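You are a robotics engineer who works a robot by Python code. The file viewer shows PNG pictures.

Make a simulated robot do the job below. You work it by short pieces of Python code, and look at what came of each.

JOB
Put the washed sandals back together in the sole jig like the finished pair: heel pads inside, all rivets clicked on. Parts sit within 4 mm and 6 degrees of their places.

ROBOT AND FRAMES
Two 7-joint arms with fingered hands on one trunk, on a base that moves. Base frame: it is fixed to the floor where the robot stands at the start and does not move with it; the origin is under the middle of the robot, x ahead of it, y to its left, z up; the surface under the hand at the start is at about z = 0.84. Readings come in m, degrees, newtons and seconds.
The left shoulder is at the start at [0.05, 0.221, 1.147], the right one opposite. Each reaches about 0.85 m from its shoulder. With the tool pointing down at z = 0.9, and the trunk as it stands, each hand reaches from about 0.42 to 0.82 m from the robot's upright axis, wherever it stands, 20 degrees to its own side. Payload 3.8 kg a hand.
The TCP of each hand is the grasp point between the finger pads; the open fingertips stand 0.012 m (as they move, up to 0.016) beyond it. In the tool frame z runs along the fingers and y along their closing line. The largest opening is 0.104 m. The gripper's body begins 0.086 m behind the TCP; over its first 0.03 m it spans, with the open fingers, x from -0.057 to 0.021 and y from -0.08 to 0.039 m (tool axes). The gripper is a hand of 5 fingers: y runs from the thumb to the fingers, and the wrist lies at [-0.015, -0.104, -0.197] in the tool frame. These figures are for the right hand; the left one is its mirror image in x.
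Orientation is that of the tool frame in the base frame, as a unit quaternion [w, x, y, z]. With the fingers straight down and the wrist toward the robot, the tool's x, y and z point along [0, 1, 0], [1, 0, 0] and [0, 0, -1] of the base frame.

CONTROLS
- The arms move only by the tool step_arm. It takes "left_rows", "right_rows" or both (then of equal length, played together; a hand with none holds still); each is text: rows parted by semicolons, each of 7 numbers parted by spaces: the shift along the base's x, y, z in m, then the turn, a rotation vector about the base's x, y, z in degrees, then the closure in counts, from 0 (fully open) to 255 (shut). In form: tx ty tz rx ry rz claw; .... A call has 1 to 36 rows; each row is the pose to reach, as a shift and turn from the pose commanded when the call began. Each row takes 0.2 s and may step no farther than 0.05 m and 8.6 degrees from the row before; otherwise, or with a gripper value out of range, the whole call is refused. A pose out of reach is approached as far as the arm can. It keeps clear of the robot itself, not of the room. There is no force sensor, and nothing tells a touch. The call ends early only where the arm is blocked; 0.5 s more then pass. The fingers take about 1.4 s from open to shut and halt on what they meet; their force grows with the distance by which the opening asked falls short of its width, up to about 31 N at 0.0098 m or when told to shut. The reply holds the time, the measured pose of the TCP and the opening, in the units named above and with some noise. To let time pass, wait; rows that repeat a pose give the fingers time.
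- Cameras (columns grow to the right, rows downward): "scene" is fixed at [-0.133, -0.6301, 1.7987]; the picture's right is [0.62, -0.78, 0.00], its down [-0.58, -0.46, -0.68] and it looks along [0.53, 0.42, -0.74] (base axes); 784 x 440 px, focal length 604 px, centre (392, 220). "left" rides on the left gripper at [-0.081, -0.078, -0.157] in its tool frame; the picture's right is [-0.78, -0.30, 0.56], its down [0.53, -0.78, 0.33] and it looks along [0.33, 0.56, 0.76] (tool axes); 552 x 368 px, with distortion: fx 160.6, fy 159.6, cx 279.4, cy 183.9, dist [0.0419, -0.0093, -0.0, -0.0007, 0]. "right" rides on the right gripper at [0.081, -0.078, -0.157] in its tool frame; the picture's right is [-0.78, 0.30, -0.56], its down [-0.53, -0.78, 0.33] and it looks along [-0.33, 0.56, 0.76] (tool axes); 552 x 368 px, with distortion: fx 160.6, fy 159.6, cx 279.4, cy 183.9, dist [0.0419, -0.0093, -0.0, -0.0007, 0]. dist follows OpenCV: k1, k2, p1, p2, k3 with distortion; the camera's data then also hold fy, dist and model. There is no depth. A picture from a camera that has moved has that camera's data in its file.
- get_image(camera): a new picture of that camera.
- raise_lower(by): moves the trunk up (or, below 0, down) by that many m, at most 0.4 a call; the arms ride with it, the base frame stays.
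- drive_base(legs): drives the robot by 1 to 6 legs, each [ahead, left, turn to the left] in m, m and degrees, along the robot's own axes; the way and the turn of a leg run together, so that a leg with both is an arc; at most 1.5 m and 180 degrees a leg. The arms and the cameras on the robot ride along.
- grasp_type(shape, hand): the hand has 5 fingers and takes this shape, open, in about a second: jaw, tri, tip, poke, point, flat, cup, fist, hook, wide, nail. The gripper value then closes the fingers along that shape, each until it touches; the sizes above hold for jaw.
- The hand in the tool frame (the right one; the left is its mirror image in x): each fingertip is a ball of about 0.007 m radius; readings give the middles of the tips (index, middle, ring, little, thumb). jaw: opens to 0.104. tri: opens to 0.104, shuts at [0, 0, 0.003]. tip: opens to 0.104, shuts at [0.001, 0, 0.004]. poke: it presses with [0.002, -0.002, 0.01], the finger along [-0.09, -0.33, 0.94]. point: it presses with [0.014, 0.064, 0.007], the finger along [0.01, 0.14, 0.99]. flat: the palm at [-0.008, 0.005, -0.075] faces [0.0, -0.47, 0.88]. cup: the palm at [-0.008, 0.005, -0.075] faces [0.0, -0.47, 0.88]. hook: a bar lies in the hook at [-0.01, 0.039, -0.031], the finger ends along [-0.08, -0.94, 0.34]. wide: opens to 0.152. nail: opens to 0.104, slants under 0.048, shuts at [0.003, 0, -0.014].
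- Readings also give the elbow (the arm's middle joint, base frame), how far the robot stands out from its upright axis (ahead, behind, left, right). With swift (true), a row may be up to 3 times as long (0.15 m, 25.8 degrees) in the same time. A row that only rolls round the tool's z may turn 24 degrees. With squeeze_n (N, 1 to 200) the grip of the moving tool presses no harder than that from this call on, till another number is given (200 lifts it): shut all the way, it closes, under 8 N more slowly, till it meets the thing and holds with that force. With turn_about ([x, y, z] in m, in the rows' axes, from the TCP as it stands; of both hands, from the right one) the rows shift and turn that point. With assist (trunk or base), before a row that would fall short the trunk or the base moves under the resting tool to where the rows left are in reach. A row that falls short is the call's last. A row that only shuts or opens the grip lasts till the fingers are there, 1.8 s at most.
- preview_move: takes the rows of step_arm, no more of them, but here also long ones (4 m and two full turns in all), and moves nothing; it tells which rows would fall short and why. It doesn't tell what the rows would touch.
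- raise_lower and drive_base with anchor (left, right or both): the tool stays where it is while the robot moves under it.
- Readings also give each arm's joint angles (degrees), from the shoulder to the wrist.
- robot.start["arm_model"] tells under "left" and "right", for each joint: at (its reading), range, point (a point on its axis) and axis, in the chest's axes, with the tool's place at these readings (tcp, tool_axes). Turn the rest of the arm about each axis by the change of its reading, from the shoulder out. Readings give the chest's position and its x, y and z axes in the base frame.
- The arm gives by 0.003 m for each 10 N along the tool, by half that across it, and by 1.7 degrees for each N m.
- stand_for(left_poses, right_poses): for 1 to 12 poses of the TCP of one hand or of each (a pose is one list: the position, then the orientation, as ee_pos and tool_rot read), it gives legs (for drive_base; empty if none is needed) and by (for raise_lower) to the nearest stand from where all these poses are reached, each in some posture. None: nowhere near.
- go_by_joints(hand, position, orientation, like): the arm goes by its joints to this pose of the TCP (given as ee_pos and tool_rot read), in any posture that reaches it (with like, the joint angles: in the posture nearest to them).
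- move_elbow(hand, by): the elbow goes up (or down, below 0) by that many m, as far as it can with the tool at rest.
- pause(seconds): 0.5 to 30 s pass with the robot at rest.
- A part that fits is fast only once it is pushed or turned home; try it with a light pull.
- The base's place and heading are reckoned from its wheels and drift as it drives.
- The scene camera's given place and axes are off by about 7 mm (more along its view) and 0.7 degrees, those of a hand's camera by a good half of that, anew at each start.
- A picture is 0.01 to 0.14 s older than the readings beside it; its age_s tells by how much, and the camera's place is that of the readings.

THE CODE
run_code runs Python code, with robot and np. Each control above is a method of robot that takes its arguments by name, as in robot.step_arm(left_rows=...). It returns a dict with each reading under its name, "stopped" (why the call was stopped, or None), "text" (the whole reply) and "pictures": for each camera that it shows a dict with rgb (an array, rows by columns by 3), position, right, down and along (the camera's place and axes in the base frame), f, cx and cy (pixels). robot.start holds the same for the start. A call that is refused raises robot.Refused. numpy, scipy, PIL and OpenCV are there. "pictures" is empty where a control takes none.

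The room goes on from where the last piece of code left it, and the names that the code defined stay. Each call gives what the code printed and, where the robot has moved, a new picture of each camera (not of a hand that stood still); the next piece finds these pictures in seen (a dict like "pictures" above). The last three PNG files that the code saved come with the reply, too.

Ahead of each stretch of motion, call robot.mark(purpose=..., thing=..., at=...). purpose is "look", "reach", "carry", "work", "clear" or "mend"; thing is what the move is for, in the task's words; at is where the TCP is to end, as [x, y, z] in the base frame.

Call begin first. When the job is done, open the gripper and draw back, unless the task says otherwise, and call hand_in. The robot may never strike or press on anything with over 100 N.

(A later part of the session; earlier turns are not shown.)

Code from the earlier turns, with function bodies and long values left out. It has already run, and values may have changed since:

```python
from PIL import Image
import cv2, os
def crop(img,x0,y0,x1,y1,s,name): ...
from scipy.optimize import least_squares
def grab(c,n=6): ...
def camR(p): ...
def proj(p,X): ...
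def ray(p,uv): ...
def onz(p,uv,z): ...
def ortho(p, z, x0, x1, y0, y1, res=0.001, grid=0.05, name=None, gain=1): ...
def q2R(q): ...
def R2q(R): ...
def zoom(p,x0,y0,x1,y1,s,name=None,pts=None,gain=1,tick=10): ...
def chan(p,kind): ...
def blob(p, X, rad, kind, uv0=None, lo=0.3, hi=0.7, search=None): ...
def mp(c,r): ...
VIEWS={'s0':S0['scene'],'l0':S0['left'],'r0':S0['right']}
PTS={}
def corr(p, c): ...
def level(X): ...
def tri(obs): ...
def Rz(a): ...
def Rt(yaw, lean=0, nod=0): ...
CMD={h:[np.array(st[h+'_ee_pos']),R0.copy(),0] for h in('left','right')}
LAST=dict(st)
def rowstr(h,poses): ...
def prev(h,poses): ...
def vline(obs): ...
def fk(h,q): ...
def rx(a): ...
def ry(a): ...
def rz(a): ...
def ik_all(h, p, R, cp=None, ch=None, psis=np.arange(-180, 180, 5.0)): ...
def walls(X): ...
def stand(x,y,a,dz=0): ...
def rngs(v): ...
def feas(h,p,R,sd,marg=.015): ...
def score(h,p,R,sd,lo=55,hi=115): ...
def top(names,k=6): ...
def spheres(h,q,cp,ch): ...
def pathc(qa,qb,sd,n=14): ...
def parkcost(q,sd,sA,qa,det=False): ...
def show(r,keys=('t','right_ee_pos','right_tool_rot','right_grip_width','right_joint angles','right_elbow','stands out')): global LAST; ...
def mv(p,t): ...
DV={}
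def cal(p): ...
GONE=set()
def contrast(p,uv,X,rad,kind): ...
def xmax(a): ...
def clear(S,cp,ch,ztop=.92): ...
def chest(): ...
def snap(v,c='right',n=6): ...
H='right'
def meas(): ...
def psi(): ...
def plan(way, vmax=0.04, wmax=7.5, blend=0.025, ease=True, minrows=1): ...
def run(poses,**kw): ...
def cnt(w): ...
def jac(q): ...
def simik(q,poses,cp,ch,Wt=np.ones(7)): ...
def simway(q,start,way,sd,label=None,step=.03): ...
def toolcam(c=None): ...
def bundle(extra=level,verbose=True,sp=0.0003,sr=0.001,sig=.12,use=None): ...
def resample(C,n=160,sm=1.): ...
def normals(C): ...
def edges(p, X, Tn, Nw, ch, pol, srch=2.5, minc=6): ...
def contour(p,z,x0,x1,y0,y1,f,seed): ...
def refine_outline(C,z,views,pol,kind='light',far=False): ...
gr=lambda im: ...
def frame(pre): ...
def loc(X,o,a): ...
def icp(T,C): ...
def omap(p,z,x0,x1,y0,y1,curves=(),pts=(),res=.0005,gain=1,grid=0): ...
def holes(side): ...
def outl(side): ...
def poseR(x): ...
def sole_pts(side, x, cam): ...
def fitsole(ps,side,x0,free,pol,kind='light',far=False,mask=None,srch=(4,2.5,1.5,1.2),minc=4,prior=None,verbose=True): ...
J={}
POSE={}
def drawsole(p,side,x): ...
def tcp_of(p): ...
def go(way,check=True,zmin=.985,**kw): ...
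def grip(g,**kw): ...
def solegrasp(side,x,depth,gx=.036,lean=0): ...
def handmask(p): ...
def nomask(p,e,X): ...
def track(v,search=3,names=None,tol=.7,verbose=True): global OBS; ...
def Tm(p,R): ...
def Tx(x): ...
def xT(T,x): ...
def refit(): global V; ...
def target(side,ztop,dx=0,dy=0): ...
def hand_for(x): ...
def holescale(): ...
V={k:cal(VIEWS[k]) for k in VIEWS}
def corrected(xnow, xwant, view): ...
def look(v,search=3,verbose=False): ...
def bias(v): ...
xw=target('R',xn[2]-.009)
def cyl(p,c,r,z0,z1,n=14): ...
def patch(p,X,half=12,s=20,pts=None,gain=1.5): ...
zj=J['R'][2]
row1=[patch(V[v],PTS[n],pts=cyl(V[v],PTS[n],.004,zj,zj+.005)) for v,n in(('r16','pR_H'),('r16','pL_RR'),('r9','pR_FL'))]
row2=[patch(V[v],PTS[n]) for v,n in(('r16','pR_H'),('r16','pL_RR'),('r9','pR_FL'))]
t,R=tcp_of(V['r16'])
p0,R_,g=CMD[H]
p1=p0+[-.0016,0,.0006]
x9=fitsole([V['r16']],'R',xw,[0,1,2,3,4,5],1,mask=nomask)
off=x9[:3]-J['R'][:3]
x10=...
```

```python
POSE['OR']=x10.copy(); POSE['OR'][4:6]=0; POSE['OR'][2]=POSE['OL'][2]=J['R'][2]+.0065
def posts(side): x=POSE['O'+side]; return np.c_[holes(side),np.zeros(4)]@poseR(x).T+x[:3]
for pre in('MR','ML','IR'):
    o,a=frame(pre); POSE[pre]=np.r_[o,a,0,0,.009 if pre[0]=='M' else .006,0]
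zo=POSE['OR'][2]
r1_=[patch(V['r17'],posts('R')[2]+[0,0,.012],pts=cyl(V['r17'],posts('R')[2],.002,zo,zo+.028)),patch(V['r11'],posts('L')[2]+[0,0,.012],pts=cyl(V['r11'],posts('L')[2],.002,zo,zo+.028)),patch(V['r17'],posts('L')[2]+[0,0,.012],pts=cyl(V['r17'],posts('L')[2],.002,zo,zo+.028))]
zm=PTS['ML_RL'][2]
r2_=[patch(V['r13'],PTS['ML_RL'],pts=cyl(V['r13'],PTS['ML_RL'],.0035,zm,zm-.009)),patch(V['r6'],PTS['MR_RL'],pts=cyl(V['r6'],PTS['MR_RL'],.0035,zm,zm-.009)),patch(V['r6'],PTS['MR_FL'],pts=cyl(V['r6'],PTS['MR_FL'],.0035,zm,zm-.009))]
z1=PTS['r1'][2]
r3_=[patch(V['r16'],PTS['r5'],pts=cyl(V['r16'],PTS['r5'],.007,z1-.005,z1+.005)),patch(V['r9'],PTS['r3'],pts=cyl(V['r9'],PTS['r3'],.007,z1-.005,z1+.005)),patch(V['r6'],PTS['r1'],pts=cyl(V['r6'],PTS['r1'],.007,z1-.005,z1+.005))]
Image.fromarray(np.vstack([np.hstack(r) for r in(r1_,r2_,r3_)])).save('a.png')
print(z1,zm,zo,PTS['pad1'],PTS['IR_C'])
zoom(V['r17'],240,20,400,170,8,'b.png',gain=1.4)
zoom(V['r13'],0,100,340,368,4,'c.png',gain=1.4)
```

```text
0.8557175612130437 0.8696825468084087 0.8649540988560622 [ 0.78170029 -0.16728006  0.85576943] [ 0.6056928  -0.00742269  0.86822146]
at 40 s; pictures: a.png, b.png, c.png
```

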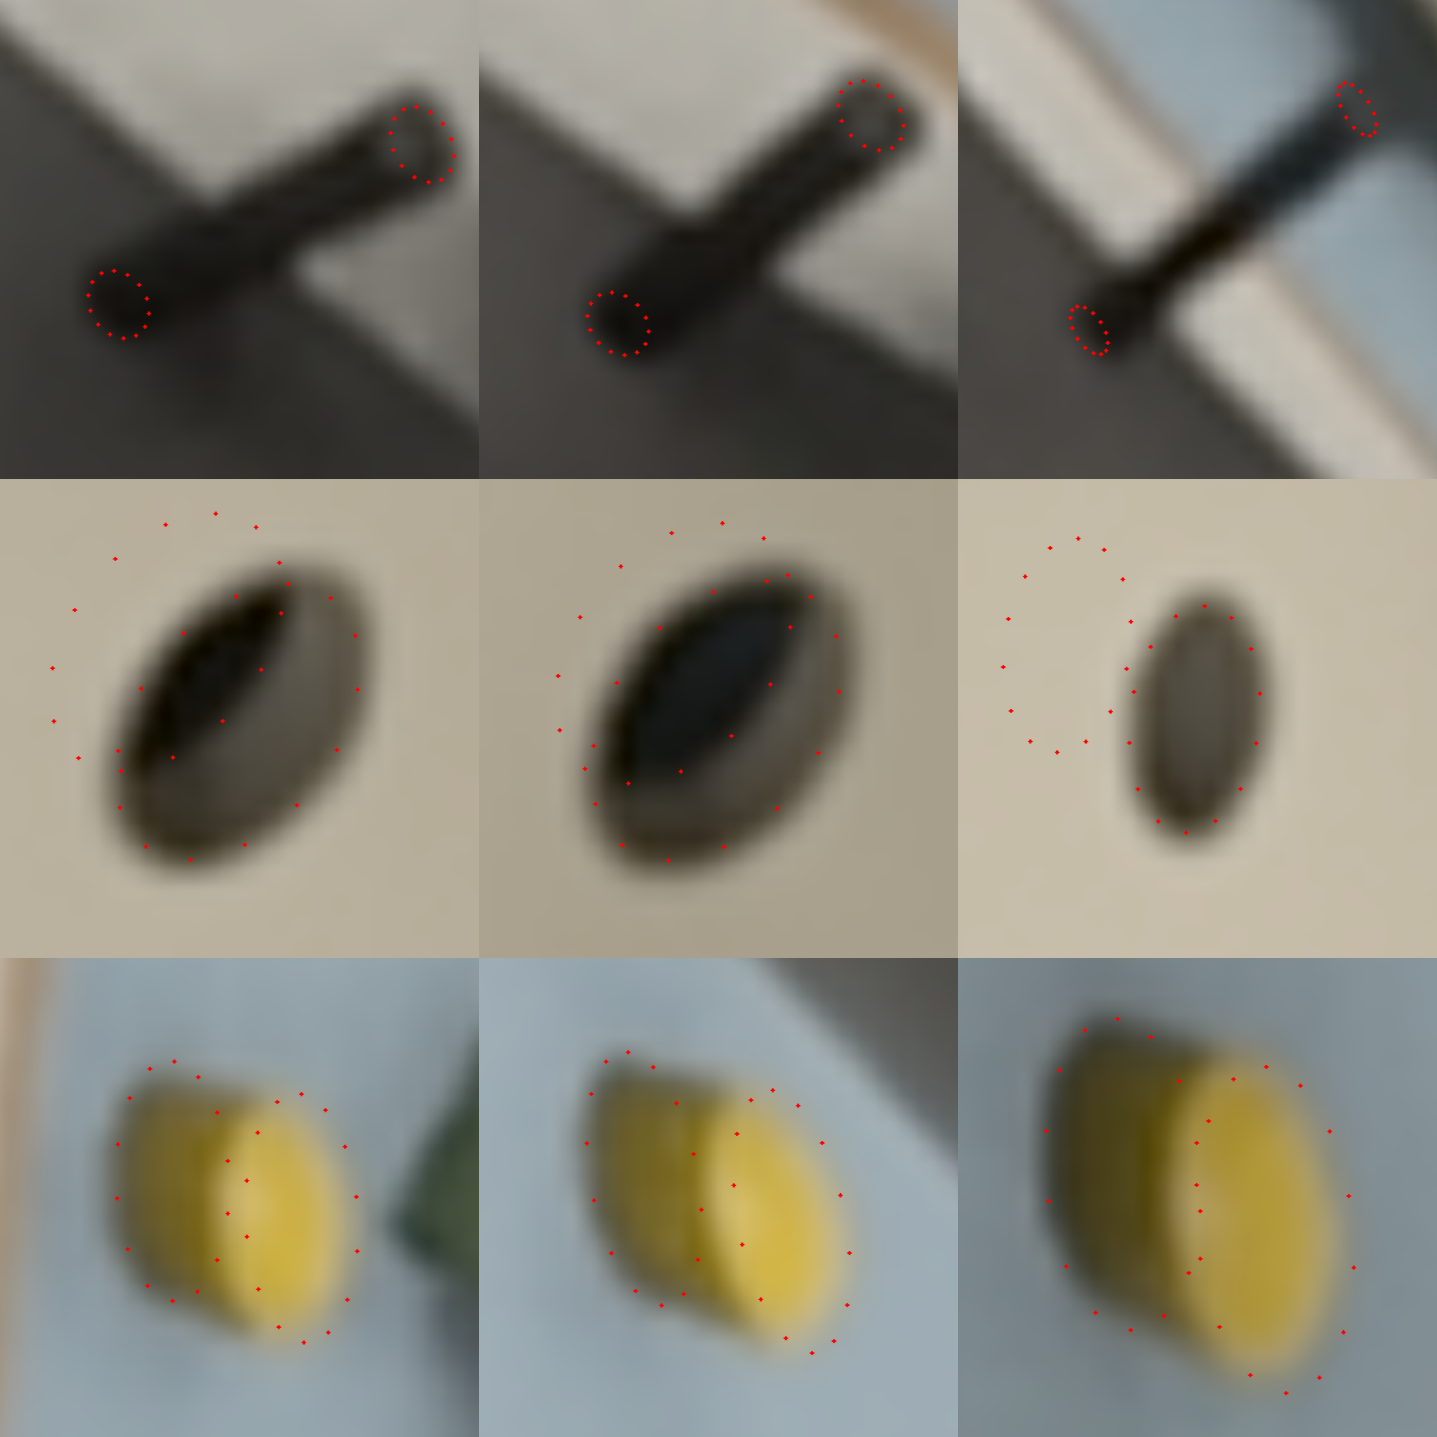

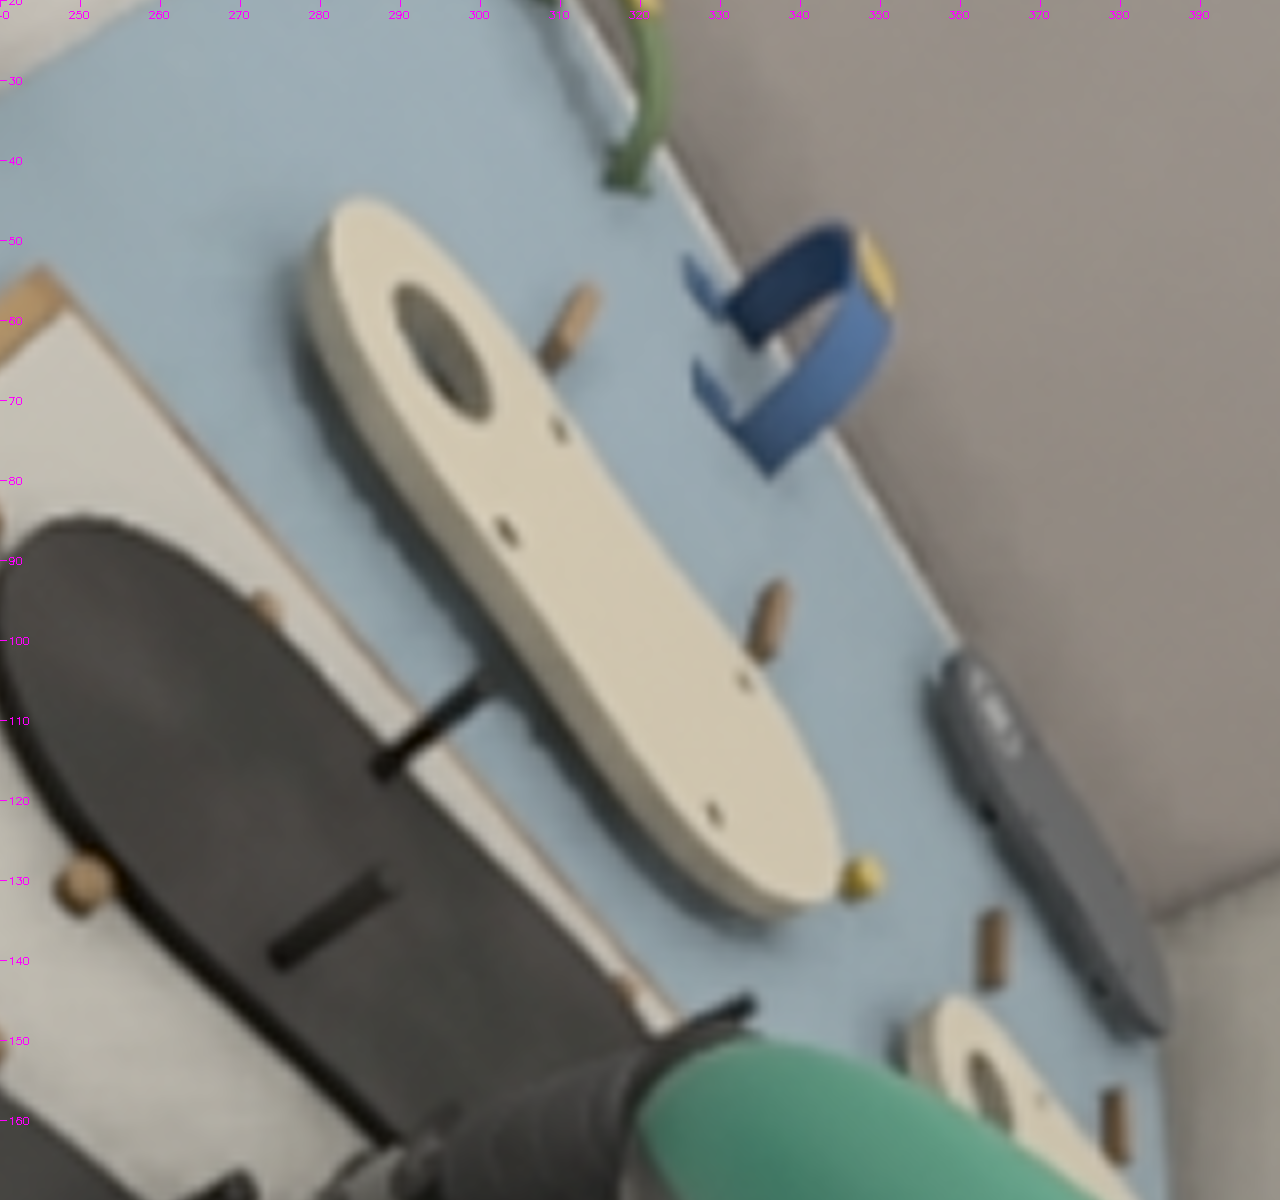

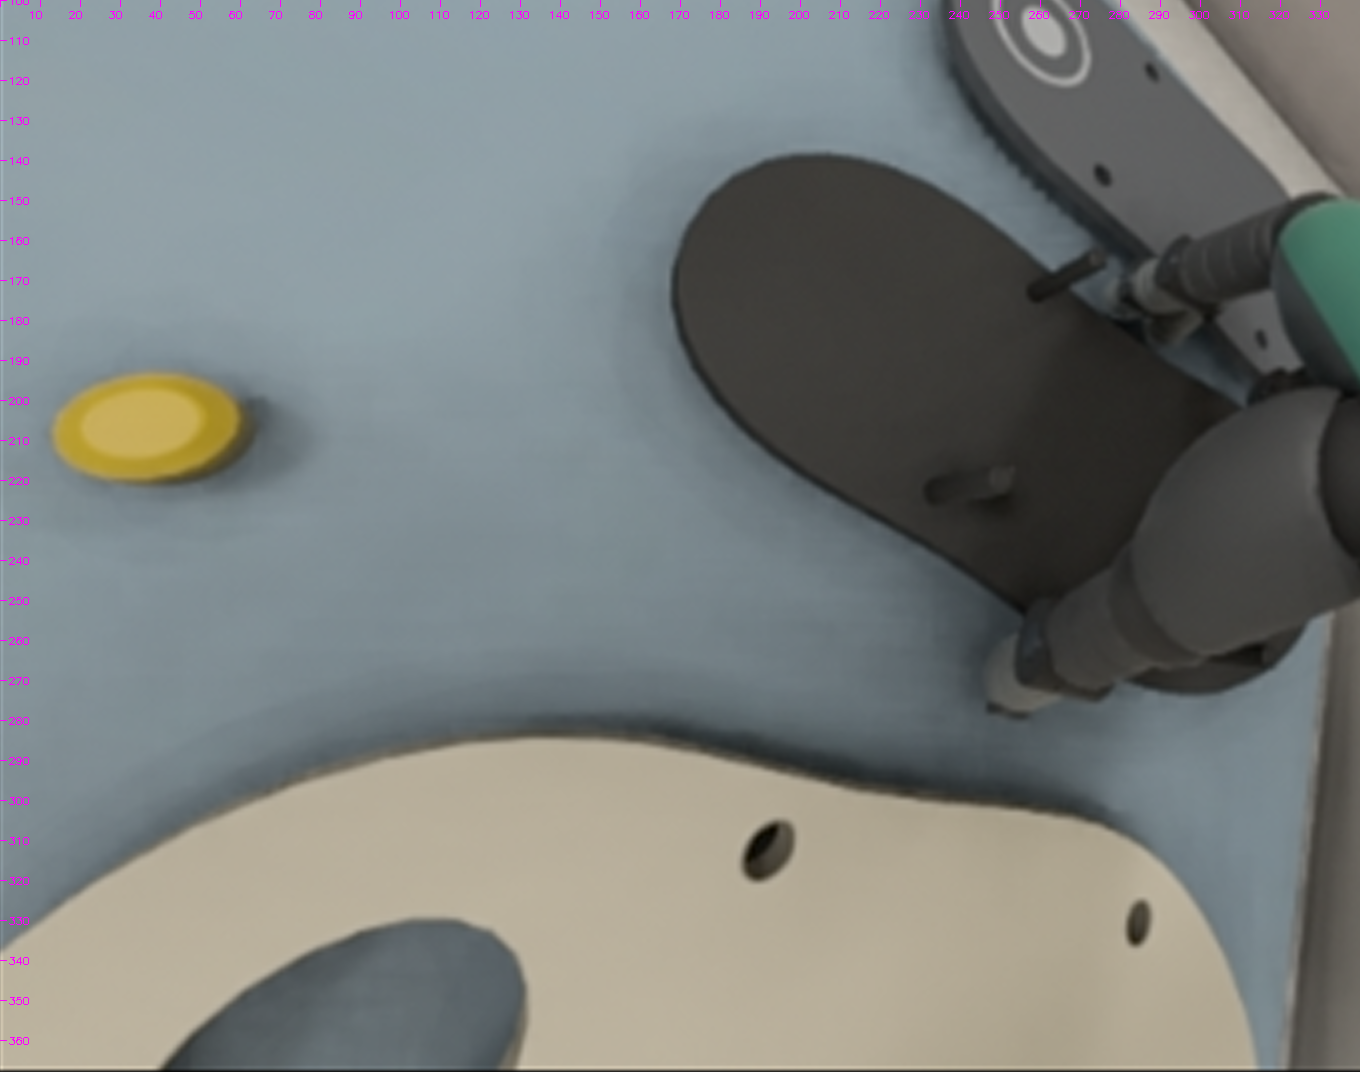

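```python
TH=dict(O=.0066,M=.010,I=.0083); PH=.028
for pre in('MR','ML'): POSE[pre][6]=TH['M']
POSE['IR'][6]=TH['I']
pg,Rg=solegrasp('R',POSE['MR'],.002,gx=.039); print(pg)
robot.mark(purpose='reach',thing='right midsole',at=pg.round(3).tolist())
p0,R_,g=CMD[H]
r=go([(p0+[0,0,.055],R_,g,.03),(pg+[0,-.02,.06],Rg,g),(pg+[0,0,.03],Rg,g,.03),(pg,Rg,g,.02)])
look('r18',verbose=True); V['s18']=cal(snap('s18','scene'))
def fitheld(p,side,x0,free,prior=None,kind='light',pol=-1,use=(2,3,1),verbose=True,srch=(3,1.5,1.2),usefar=True):
    x=np.array(x0,float); x0=x.copy(); free=list(free); hm=handmask(p); HL=np.c_[holes(side),np.zeros(4)]
    for sr in srch:
        X,T3,N3,near=sole_pts(side,x,p['position']); e,n,ok,g=edges(p,X,T3,N3,chan(p,kind),pol,sr,5); ok&=nomask(p,e,X)
        if usefar: ok&=~near
        B=[]
        for i in use:
            Xh=poseR(x)@HL[i]+x[:3]; uv=blob(p,Xh,.0038,'dark',search=3 if sr>2 else None)
            if uv is not None and not hm[int(uv[1]),int(uv[0])] and contrast(p,uv,Xh,.003,'dark')[0]>12: B.append((i,uv))
        def f(v):
            y=x.copy(); y[free]=v
            r=[(((proj(p,sole_pts(side,y,p['position'])[0])-e)*n).sum(1))[ok]/.35]+[(proj(p,poseR(y)@HL[i]+y[:3])-uv)/.1 for i,uv in B]
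            if prior is not None: r.append((v-x0[free])/prior)
            return np.concatenate(r)
        s=least_squares(f,x[free],loss='cauchy',f_scale=max(1,sr/1.2),x_scale=1e-3); x[free]=s.x
    if verbose: print(side,x[:3].round(4),'yaw/roll/pitch',np.degrees(x[3:6]).round(2),'n',int(ok.sum()),'med',(np.median(np.abs(s.fun[:ok.sum()]))*.35).round(2),'holes',[(i,uv.round(2).tolist(),(proj(p,poseR(x)@HL[i]+x[:3])-uv).round(2).tolist()) for i,uv in B])
    return x
xg=fitheld(V['r18'],'R',POSE['MR'],[0,1,2,3]); t=tcp_of(V['r18'])[0]; print('tcp-top',(t-xg[:3]).round(4),(t-pg).round(4))
POSE['OR']=fitsole([V['s18']],'R',POSE['OR'],[0,1,3],1,srch=(1.5,1.2))
if -.002<t[2]-xg[2]<.0035:
    GONE|={'MR_FL','MR_FR','MR_RL','MR_RR'}
    r=grip(255,squeeze_n=15); print(r['right_fingertips'])
    snap('r19'); DV['r19']=DV['r18']; V['r19']=dict(V['r18'],rgb=VIEWS['r19']['rgb'],f32=VIEWS['r19']['f32'],tips=VIEWS['r19']['tips'])
    xg2=fitheld(V['r19'],'R',xg,[0,1,2,3,4,5])
    zoom(V['r19'],140,130,360,320,6,'a.png',gain=1.2,pts=drawsole(V['r19'],'R',xg2))
```

```text
[0.407665   0.08766442 0.87089894]
t 43.4 stop None pos [0.4089 0.0869 0.8712] err [ 1.2 -0.8  0.3] rot [-0.34 -0.01  0.1 ] w 0.0961 psi 100.9 elbow [0.249, -0.2891, 1.1182] q [70.8, 109.1, -62.3, 124.3, 119.4, -50.9, -40.5]
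r18 3 ['IR_RL', 'MR_RL', 'MR_RR'] [-0.4  0.6 -1.1 -1.4 -0.3  0.3]
R [0.3687 0.0869 0.8697] yaw/roll/pitch [2.78 0.   0.  ] n 61 med 0.07 holes [(2, [254.27, 173.77], [0.12, -0.08]), (3, [228.84, 222.26], [0.05, -0.22])]
tcp-top [0.0403 0.001  0.0015] [0.0013 0.0002 0.0003]
R [ 0.3809 -0.1955  0.865 ] yaw/roll/pitch [2.48 0.   0.  ] t,grow [6.3 0. ] n [96] med px 0.12 sd [0.2 0.2 2.5]
t 44.5 stop None pos [0.4092 0.0868 0.8715] err [ 1.5 -0.9  0.6] rot [-0.34 -0.12  0.1 ] w 0.0828 psi 100.9 elbow [0.2533, -0.289, 1.1153] q [70.9, 109.2, -62.3, 124.3, 119.4, -50.9, -40.5]
[[0.0094, 0.0483, 0.0039], [-0.0083, 0.0503, 0.0042], [-0.025, -0.0069, -0.0567], [-0.0357, -0.0082, -0.0628], [0.0002, -0.0474, 0.0029]]
R [0.3687 0.0881 0.87  ] yaw/roll/pitch [2.95 0.16 0.23] n 51 med 0.05 holes [(2, [254.81, 172.66], [0.12, 0.04]), (3, [229.76, 220.83], [-0.01, -0.02])]
at 45 s; pictures: scene, right, a.png
```

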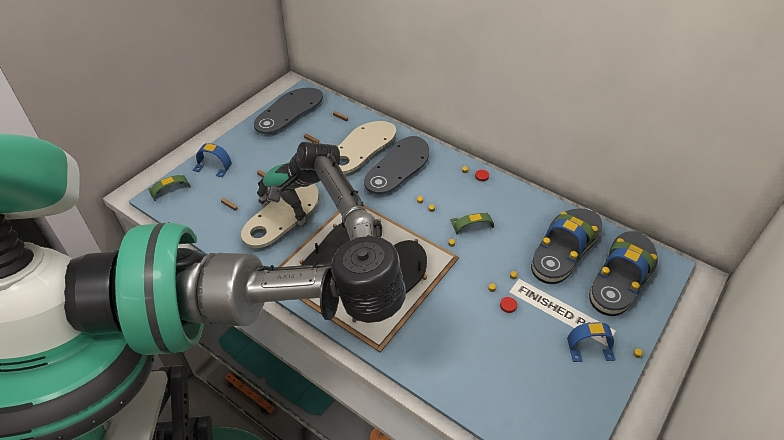

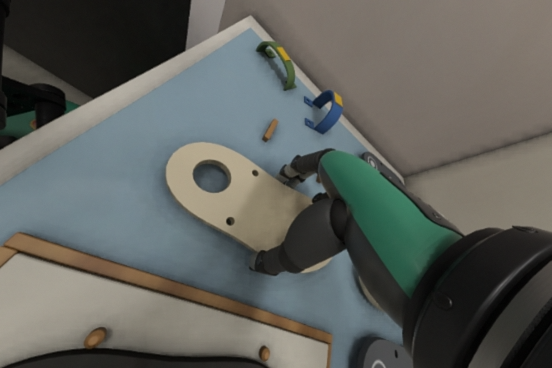

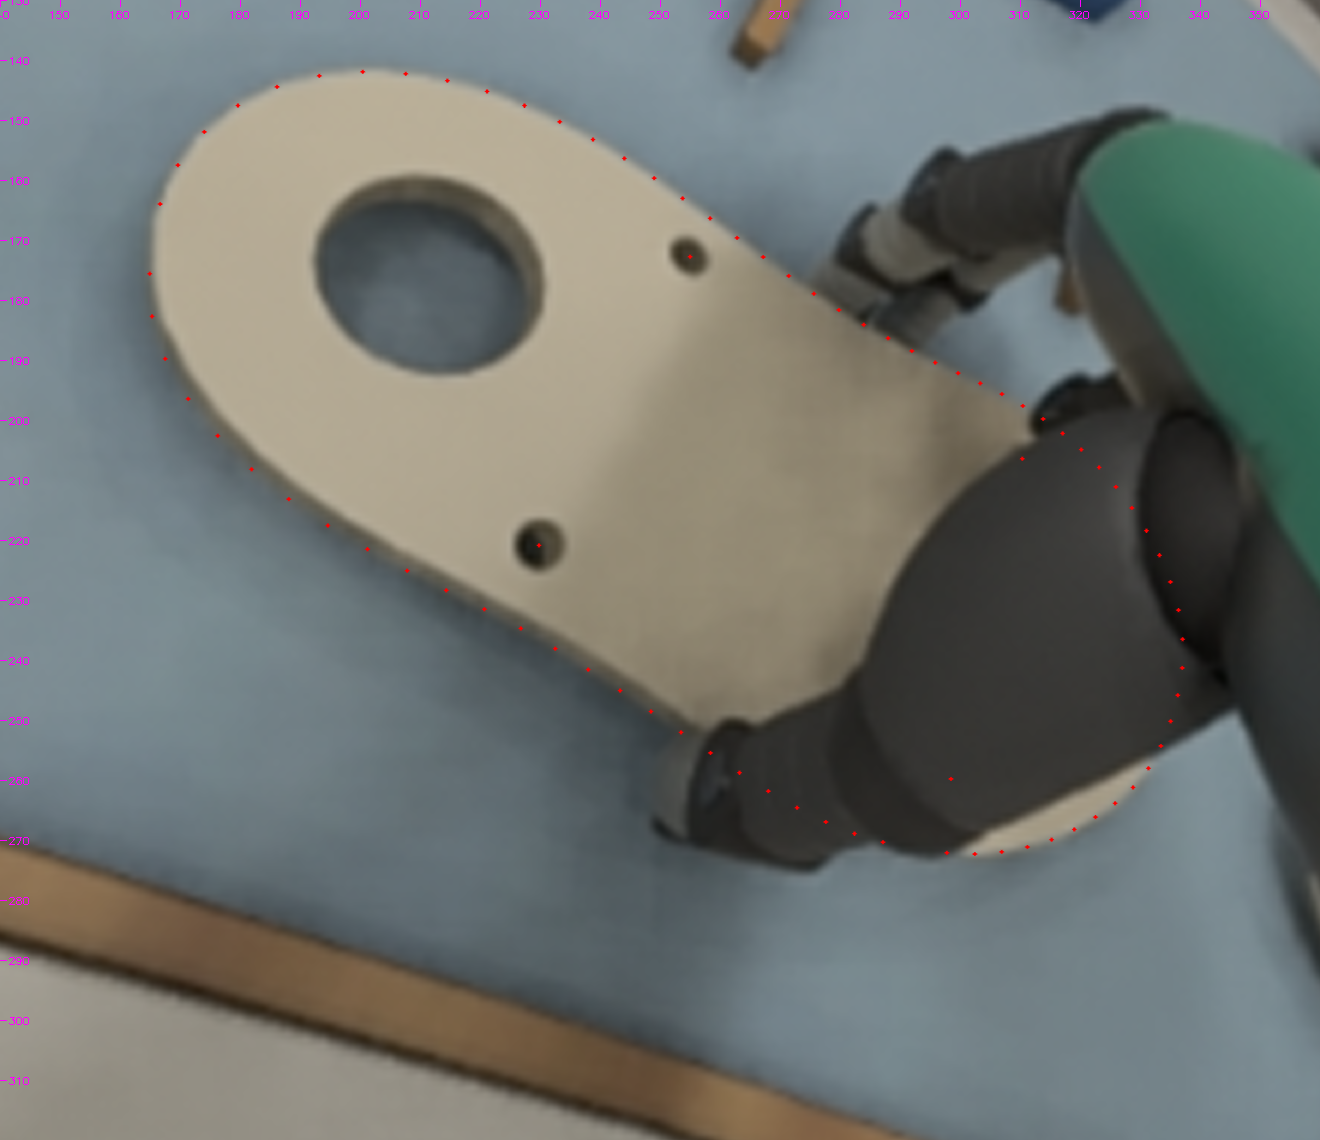

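```python
def fitcircle(p,c,r,z,kind,pol,srch=(4,2,1.2),sel=None,minc=4,fixr=False):
    a=np.linspace(0,2*np.pi,48,endpoint=False); N=np.stack([np.cos(a),np.sin(a),0*a],1); T=np.stack([-N[:,1],N[:,0],0*a],1); x=np.array([c[0],c[1],r])
    for sr in srch:
        X=np.r_[x[:2],z]+N*x[2]; e,n,ok,g=edges(p,X,T,N,chan(p,kind),pol,sr,minc); ok&=nomask(p,e,X)
        if sel is not None: ok&=sel(X,N)
        s=least_squares(lambda v:np.r_[((proj(p,np.r_[v[:2],z]+N*v[2])-e)*n).sum(1)[ok]/.2,(v[2]-r)/(1e-5 if fixr else 1)],x,loss='cauchy',x_scale=1e-3); x=s.x
    return x,int(ok.sum()),np.median(np.abs(s.fun))*.2
c,n_,e_=fitcircle(V['r19'],(xg2[:3]+rz(xg2[3])@[-.034,0,0]),.017,xg2[2],'light',1); HEEL=loc(c[:2],xg2,xg2[3]); print('heel hole',HEEL,c[2],n_,e_)
xg=xg2.copy(); xg[4:6]*=.3; GRASP=np.linalg.inv(Tm(*tcp_of(V['r19'])))@Tx(xg)
def onposts(side,ztop,x):
    y=np.array(x,float); y[[0,1,3]]=POSE['O'+side][[0,1,3]]; y[2]=ztop; y[4:6]=0; return y
ZO=POSE['OR'][2]
ph,Rh=hand_for(onposts('R',ZO+PH+TH['M']+.006,xg)); print(ph)
robot.mark(purpose='carry',thing='right midsole onto the posts',at=(ph-[0,0,.034]).round(3).tolist())
p0,R_=CMD[H][:2]
r=go([(p0+[0,0,.02],R_,255,.02),(p0+[0,-.01,.055],R_,255,.03),((*ph[:2],.928),Rh,255),(ph,Rh,255,.015)])
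def measure_over(v,side,th,kind='light',pol=0,fitbase=True):
    p=look(v,verbose=True); xp=xT(Tm(*tcp_of(p))@GRASP,xg); print('pred',xp[:3].round(4),np.degrees(xp[3:6]).round(2))
    xh=fitheld(p,side,xp,[0,1,2,3,4,5],prior=np.array([.001,.001,.0007,.006,.008,.008]),kind=kind,pol=pol,srch=(2.1,1.2))
    X=sole_pts(side,xh,p['position'])[0]; m=np.zeros((368,552),np.uint8); cv2.fillPoly(m,[np.round(proj(p,X)).astype(np.int32)],1); m=cv2.dilate(m,np.ones((7,7),np.uint8))
    def mk(p,e,X):
        i=np.clip(np.round(e).astype(int),0,[551,367]); return nomask(p,e,X)&(m[i[:,1],i[:,0]]==0)
    xo=fitsole([p],side,POSE['O'+side],[0,1,3],1,mask=mk,srch=(2,1.2),prior=np.array([.001,.001,.004])) if fitbase else POSE['O'+side]
    hp=np.c_[holes(side),np.full(4,-th)]@poseR(xh).T+xh[:3]; pp=np.c_[holes(side),np.full(4,PH)]@poseR(xo).T+xo[:3]
    print('hole - post top (mm)',((hp-pp)*1e3).round(1).tolist())
    zoom(p,140,120,370,320,6,'a.png',gain=1.3,pts=np.vstack([drawsole(p,side,xh),drawsole(p,side,xo)]))
    return xh,xo
xh,xo=measure_over('r20','R',TH['M'])
```

```text
heel hole [-0.03396805  0.00053606] 0.016710750852707294 48 0.0491858050131262
[ 0.42120169 -0.1960447   0.91018388]
t 47.3 stop None pos [ 0.4215 -0.1963  0.9103] err [ 0.3 -0.3  0.1] rot [-0.29 -0.03  0.27] w 0.082 psi 100.2 elbow [0.1129, -0.3389, 1.1243] q [87.7, 136.9, -80.0, 103.0, 137.4, -81.6, -85.2]
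r20 7 ['IL_C', 'pL_FL', 'pL_RL', 'pL_H', 'pR_RR', 'r1', 'r5'] [ 0.1 -0.7 -0.   1.2  2.4 -2.8]
pred [ 0.3804 -0.1962  0.9087] [ 2.82 -0.17 -0.13]
R [ 0.381  -0.1956  0.9091] yaw/roll/pitch [ 2.48 -0.25  0.28] n 47 med 0.1 holes [(2, [255.68, 172.51], [0.14, 0.05]), (3, [230.66, 220.34], [-0.01, -0.03])]
R [ 0.3811 -0.1966  0.865 ] yaw/roll/pitch [2.81 0.   0.  ] t,grow [6.3 0. ] n [38] med px 0.05 sd [0.2 0.  1.4]
hole - post top (mm) [[-0.0, 0.5, 5.6], [-0.4, 0.5, 5.9], [-0.1, 1.0, 6.1], [-0.4, 1.0, 6.3]]
at 47 s; pictures: scene, right, a.png
```

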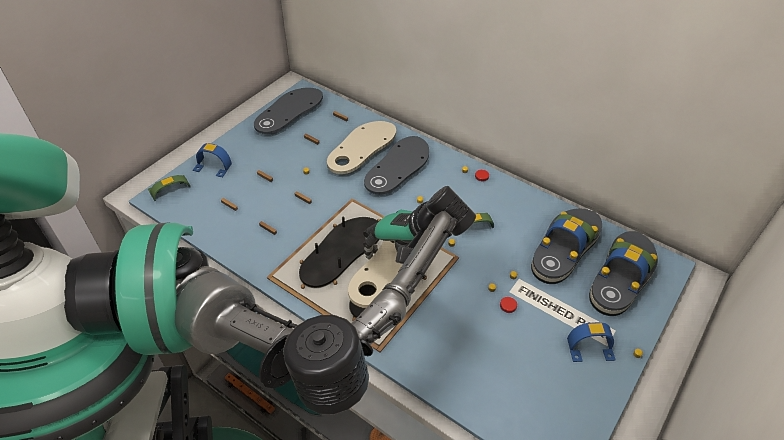

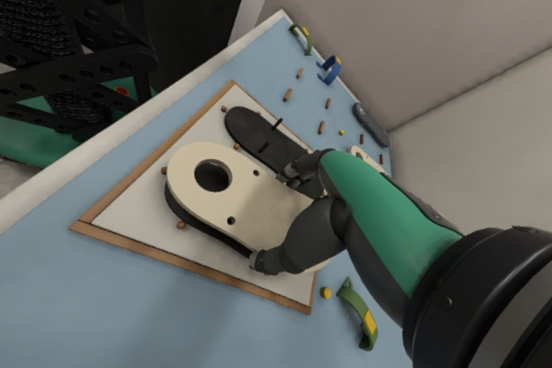

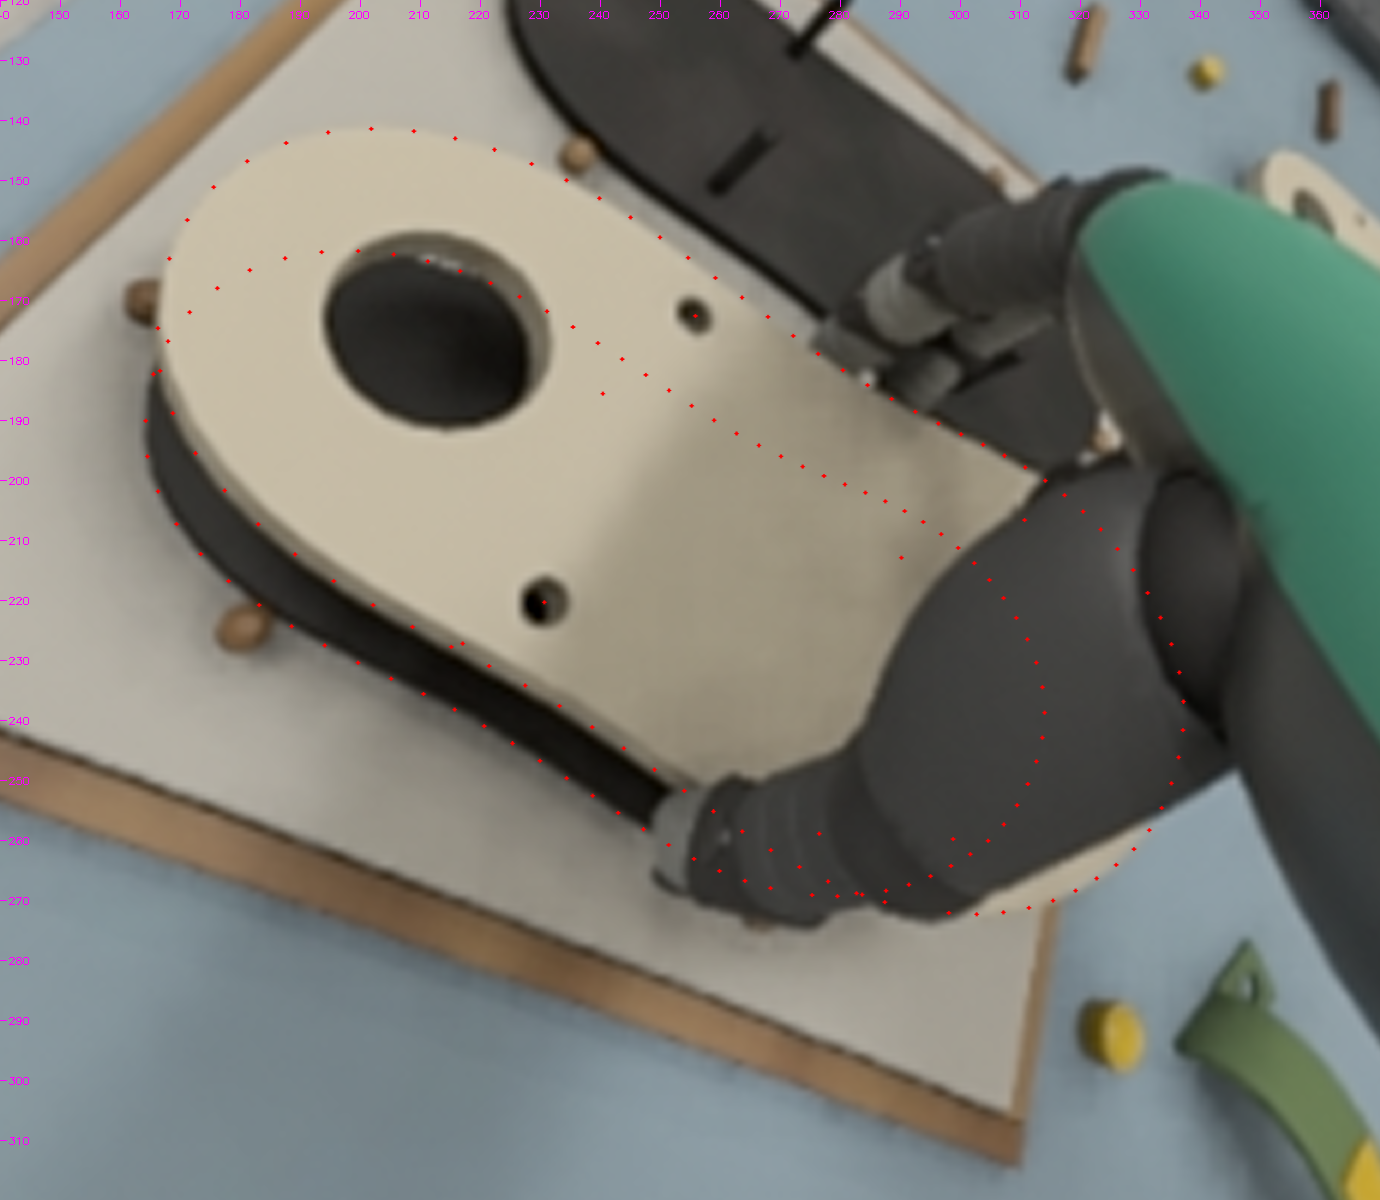

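```python
POSE['OR'][[0,1,3]]=(POSE['OR'][[0,1,3]]+2*xo[[0,1,3]])/3
xn=xh.copy(); xn[4:6]*=.5
p1,R1=corrected(xn,onposts('R',xh[2]-.011,xh),V['r20'])
r=run([(p1+[0,0,.008],R1,255),(p1+[0,0,.004],R1,255),(p1,R1,255)])
xh,xo=measure_over('r21','R',TH['M'])
```

```text
t 48.4 stop None pos [ 0.4209 -0.1951  0.9014] err [-0.4  1.4  2.1] rot [-0.41 -0.13  0.05] w 0.0819 psi 100.6 elbow [0.1135, -0.3403, 1.1217] q [88.1, 137.1, -81.4, 103.8, 136.9, -80.1, -85.6]
r21 7 ['IL_C', 'pL_FL', 'pL_RL', 'pR_RR', 'pR_H', 'r1', 'r5'] [-1.   0.4 -0.7 -1.6  0.3 -1.1]
pred [ 0.3803 -0.1952  0.9   ] [ 2.66 -0.26 -0.34]
R [ 0.381  -0.1954  0.8982] yaw/roll/pitch [ 3.19 -0.58 -3.41] n 50 med 0.1 holes [(2, [254.29, 173.77], [0.11, -0.02]), (3, [230.03, 221.78], [-0.02, -0.01])]
R [ 0.3813 -0.1964  0.865 ] yaw/roll/pitch [2.79 0.   0.  ] t,grow [6.3 0. ] n [35] med px 0.07 sd [0.2 0.1 1.6]
hole - post top (mm) [[-0.1, 1.5, 0.0], [0.4, 1.6, 0.7], [0.2, 1.0, -5.0], [0.5, 1.0, -4.4]]
at 48 s; pictures: scene, right, a.png
```

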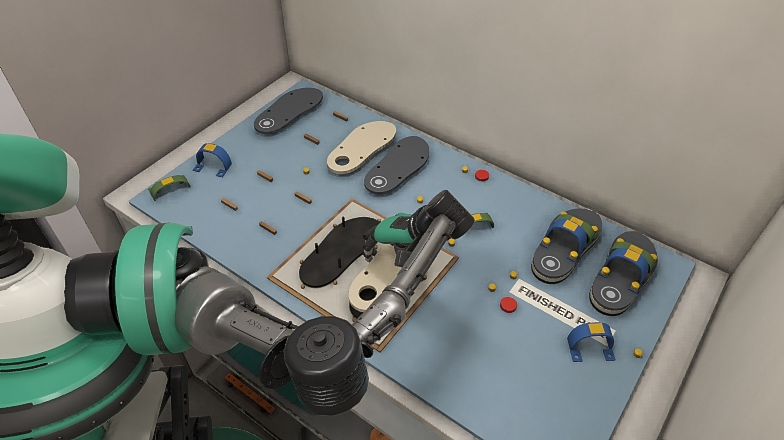

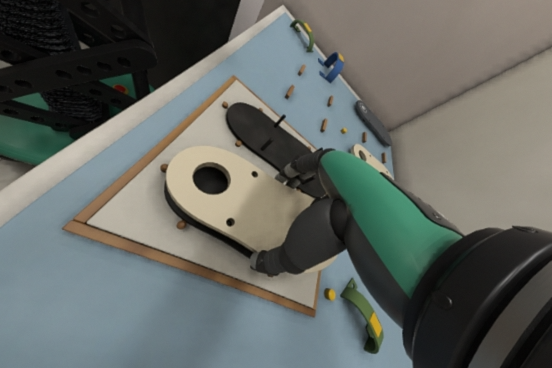

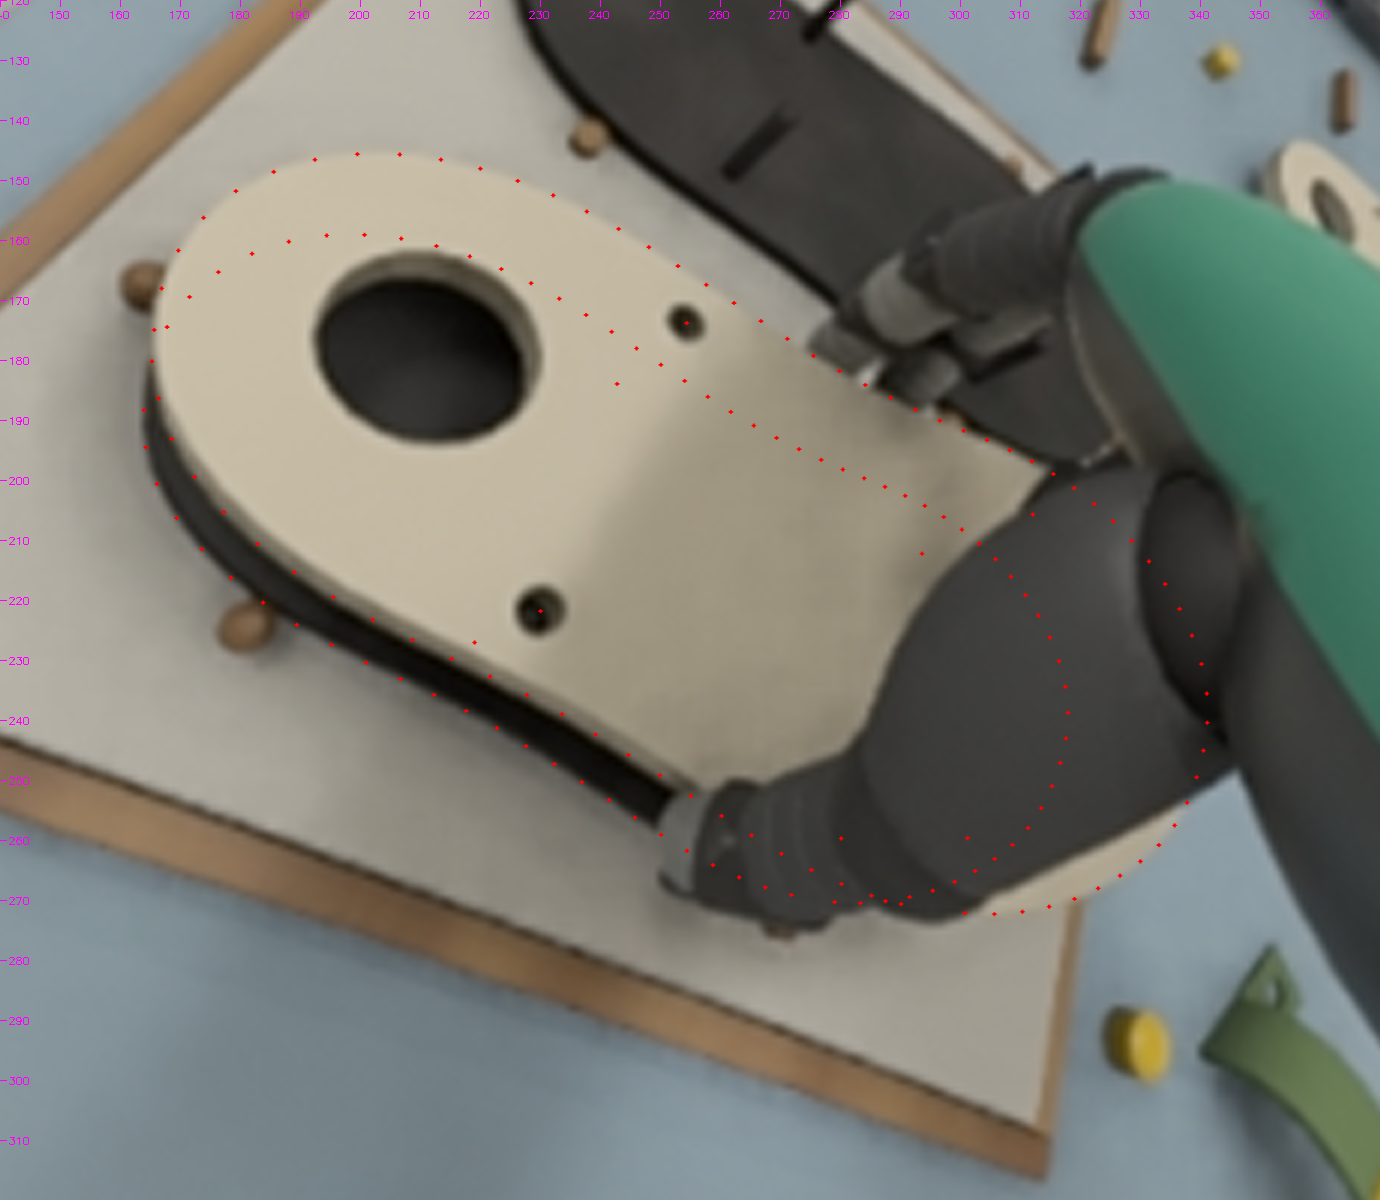

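```python
robot.mark(purpose='mend',thing='right midsole (line its front holes up with the posts)',at=[0.421,-0.1965,0.901])
xw=xh.copy(); xw[[0,1,3]]=xo[[0,1,3]]; xw[1]-=.0003
p1,R1=corrected(xh,xw,V['r21'])
r=run([(p1,R1,255),(p1,R1,255)])
xg=xh.copy(); GRASP=np.linalg.inv(Tm(*tcp_of(V['r21'])))@Tx(xg)
xh,xo=measure_over('r22','R',TH['M'])
```

```text
t 48.9 stop None pos [ 0.4218 -0.1967  0.901 ] err [0.2 1.5 1.7] rot [-0.3  -0.13  0.45] w 0.0816 psi 100.7 elbow [0.1139, -0.3362, 1.1234] q [88.2, 137.0, -81.6, 103.5, 136.9, -80.2, -85.8]
r22 8 ['IL_C', 'pL_FL', 'pL_RL', 'pL_H', 'pR_RR', 'pR_H', 'r1', 'r5'] [ 0.3 -0.3 -0.5 -2.1  3.4  1.8]
pred [ 0.3817 -0.1958  0.8971] [ 3.11 -0.47 -3.48]
R [ 0.3817 -0.1958  0.8992] yaw/roll/pitch [ 3.06 -0.54 -0.21] n 46 med 0.11 holes [(2, [255.2, 173.13], [0.1, 0.01]), (3, [230.9, 221.52], [-0.02, -0.01])]
R [ 0.3814 -0.1965  0.865 ] yaw/roll/pitch [2.85 0.   0.  ] t,grow [6.3 0. ] n [35] med px 0.05 sd [0.2 0.  1.6]
hole - post top (mm) [[0.2, 0.9, -3.7], [0.5, 0.9, -3.1], [0.3, 0.6, -4.0], [0.5, 0.6, -3.4]]
at 49 s; pictures: scene, a.png
```

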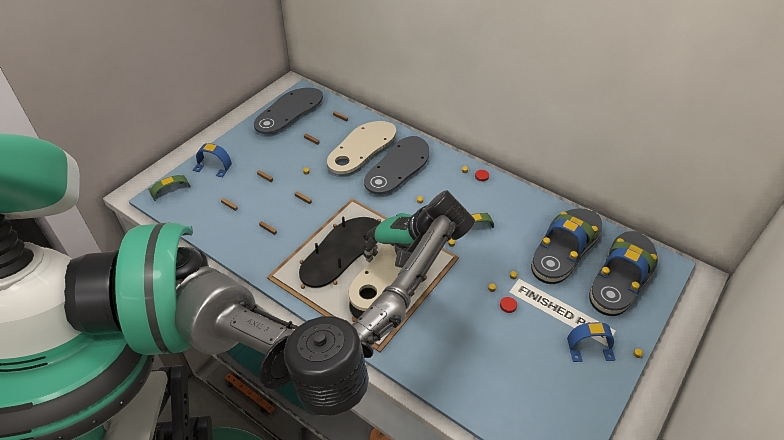

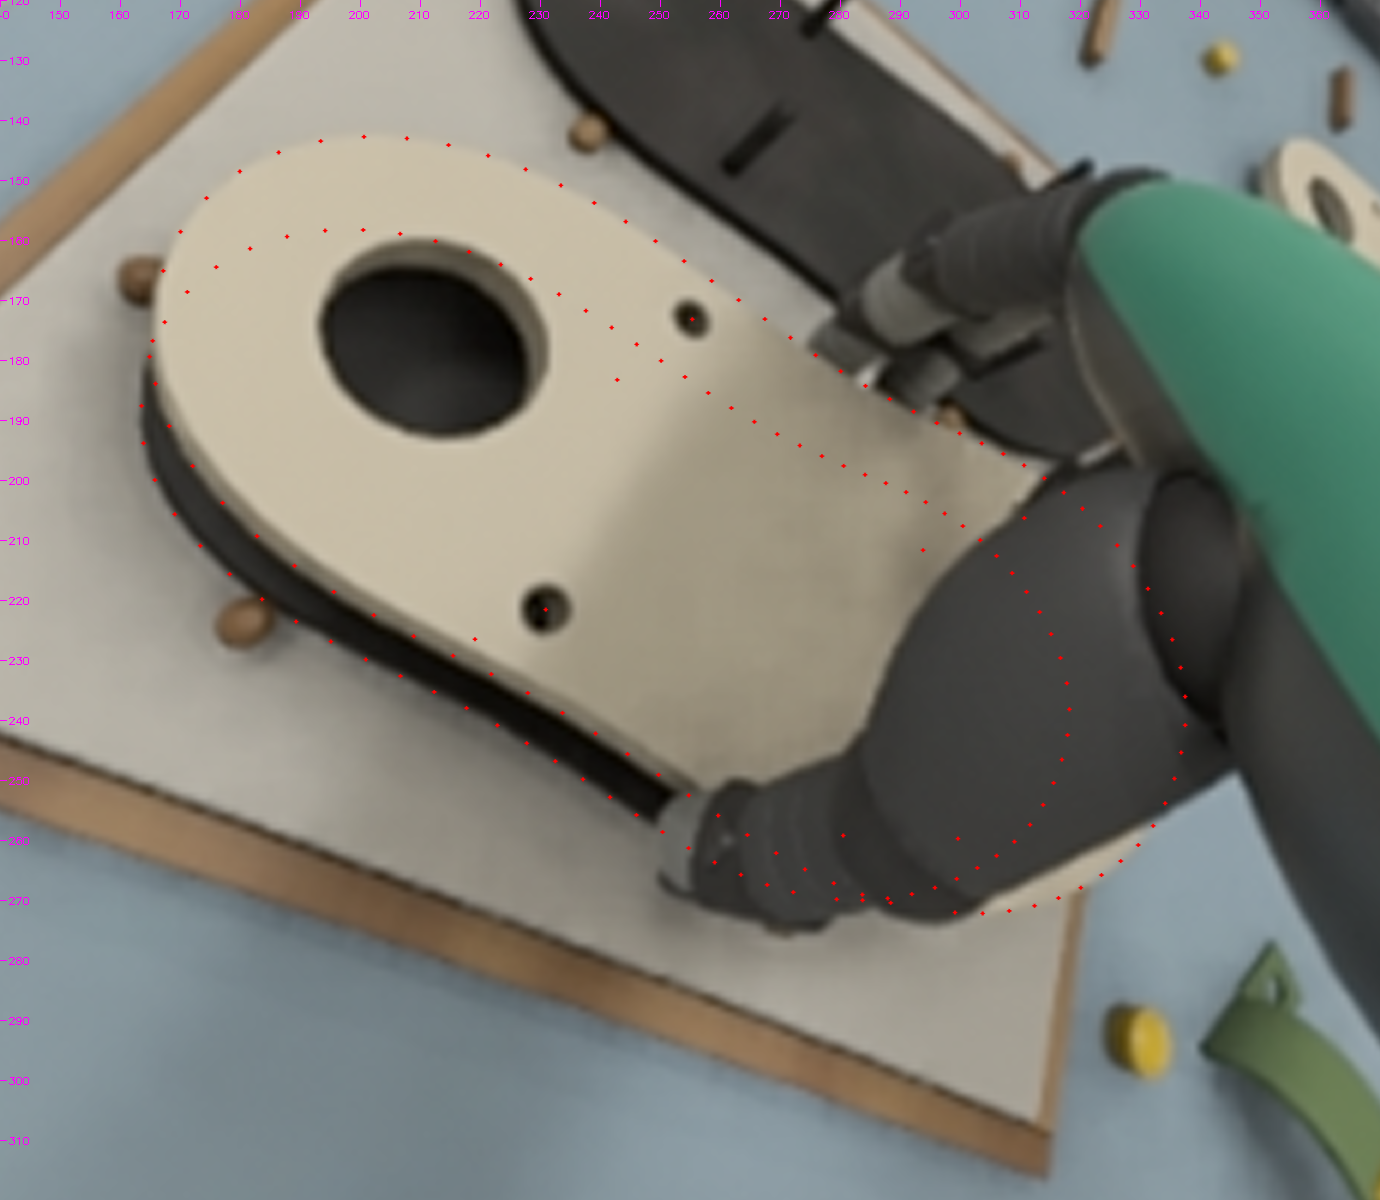

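```python
robot.mark(purpose='carry',thing='right midsole down the posts',at=[0.421,-0.197,0.877])
p0,R_,g=CMD[H]; p1=p0+[-.0004,-.0008,-.0248]
r=go([(p0+[-.0004,-.0008,-.005],R_,255,.006),(p1,R_,255,.008)])
xg=xh.copy(); GRASP=np.linalg.inv(Tm(*tcp_of(V['r22'])))@Tx(xg)
xh,xo=measure_over('r23','R',TH['M'],fitbase=False)
print('seat gap',xh[2]-TH['M']-ZO)
if xh[2]-TH['M']-ZO<.003:
    robot.mark(purpose='clear',thing='right midsole',at=(p1+[0,0,.05]).round(3).tolist())
    r=grip(cnt(.096))
```

```text
t 50.4 stop None pos [ 0.4228 -0.1982  0.8777] err [1.6 0.8 3.2] rot [-0.07 -0.01  0.22] w 0.081 psi 101.9 elbow [0.1185, -0.3368, 1.1155] q [89.1, 136.2, -85.6, 102.9, 136.0, -77.8, -87.8]
r23 7 ['IL_C', 'pL_FL', 'pL_RL', 'pL_H', 'pR_RR', 'pR_H', 'r1'] [-0.7  0.1  0.5 -1.6  1.3  0.3]
pred [ 0.3826 -0.198   0.8766] [ 2.82 -0.42 -0.13]
R [ 0.3821 -0.1977  0.8769] yaw/roll/pitch [ 2.91 -0.51 -0.39] n 48 med 0.06 holes [(2, [255.87, 171.17], [-0.76, 1.46]), (3, [232.55, 219.58], [-1.82, 1.41])]
hole - post top (mm) [[1.0, -1.3, -25.8], [1.2, -1.3, -25.2], [1.0, -1.6, -26.3], [1.2, -1.6, -25.8]]
seat gap 0.0019158584898241182
t 51.9 stop None pos [ 0.4243 -0.2003  0.8756] err [ 3.1 -1.3  1.1] rot [-0.3  -0.01 -0.13] w 0.0952 psi 102.2 elbow [0.1159, -0.3376, 1.1177] q [89.0, 136.2, -85.8, 103.0, 135.8, -77.4, -87.7]
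at 52 s; pictures: scene, right, a.png
```

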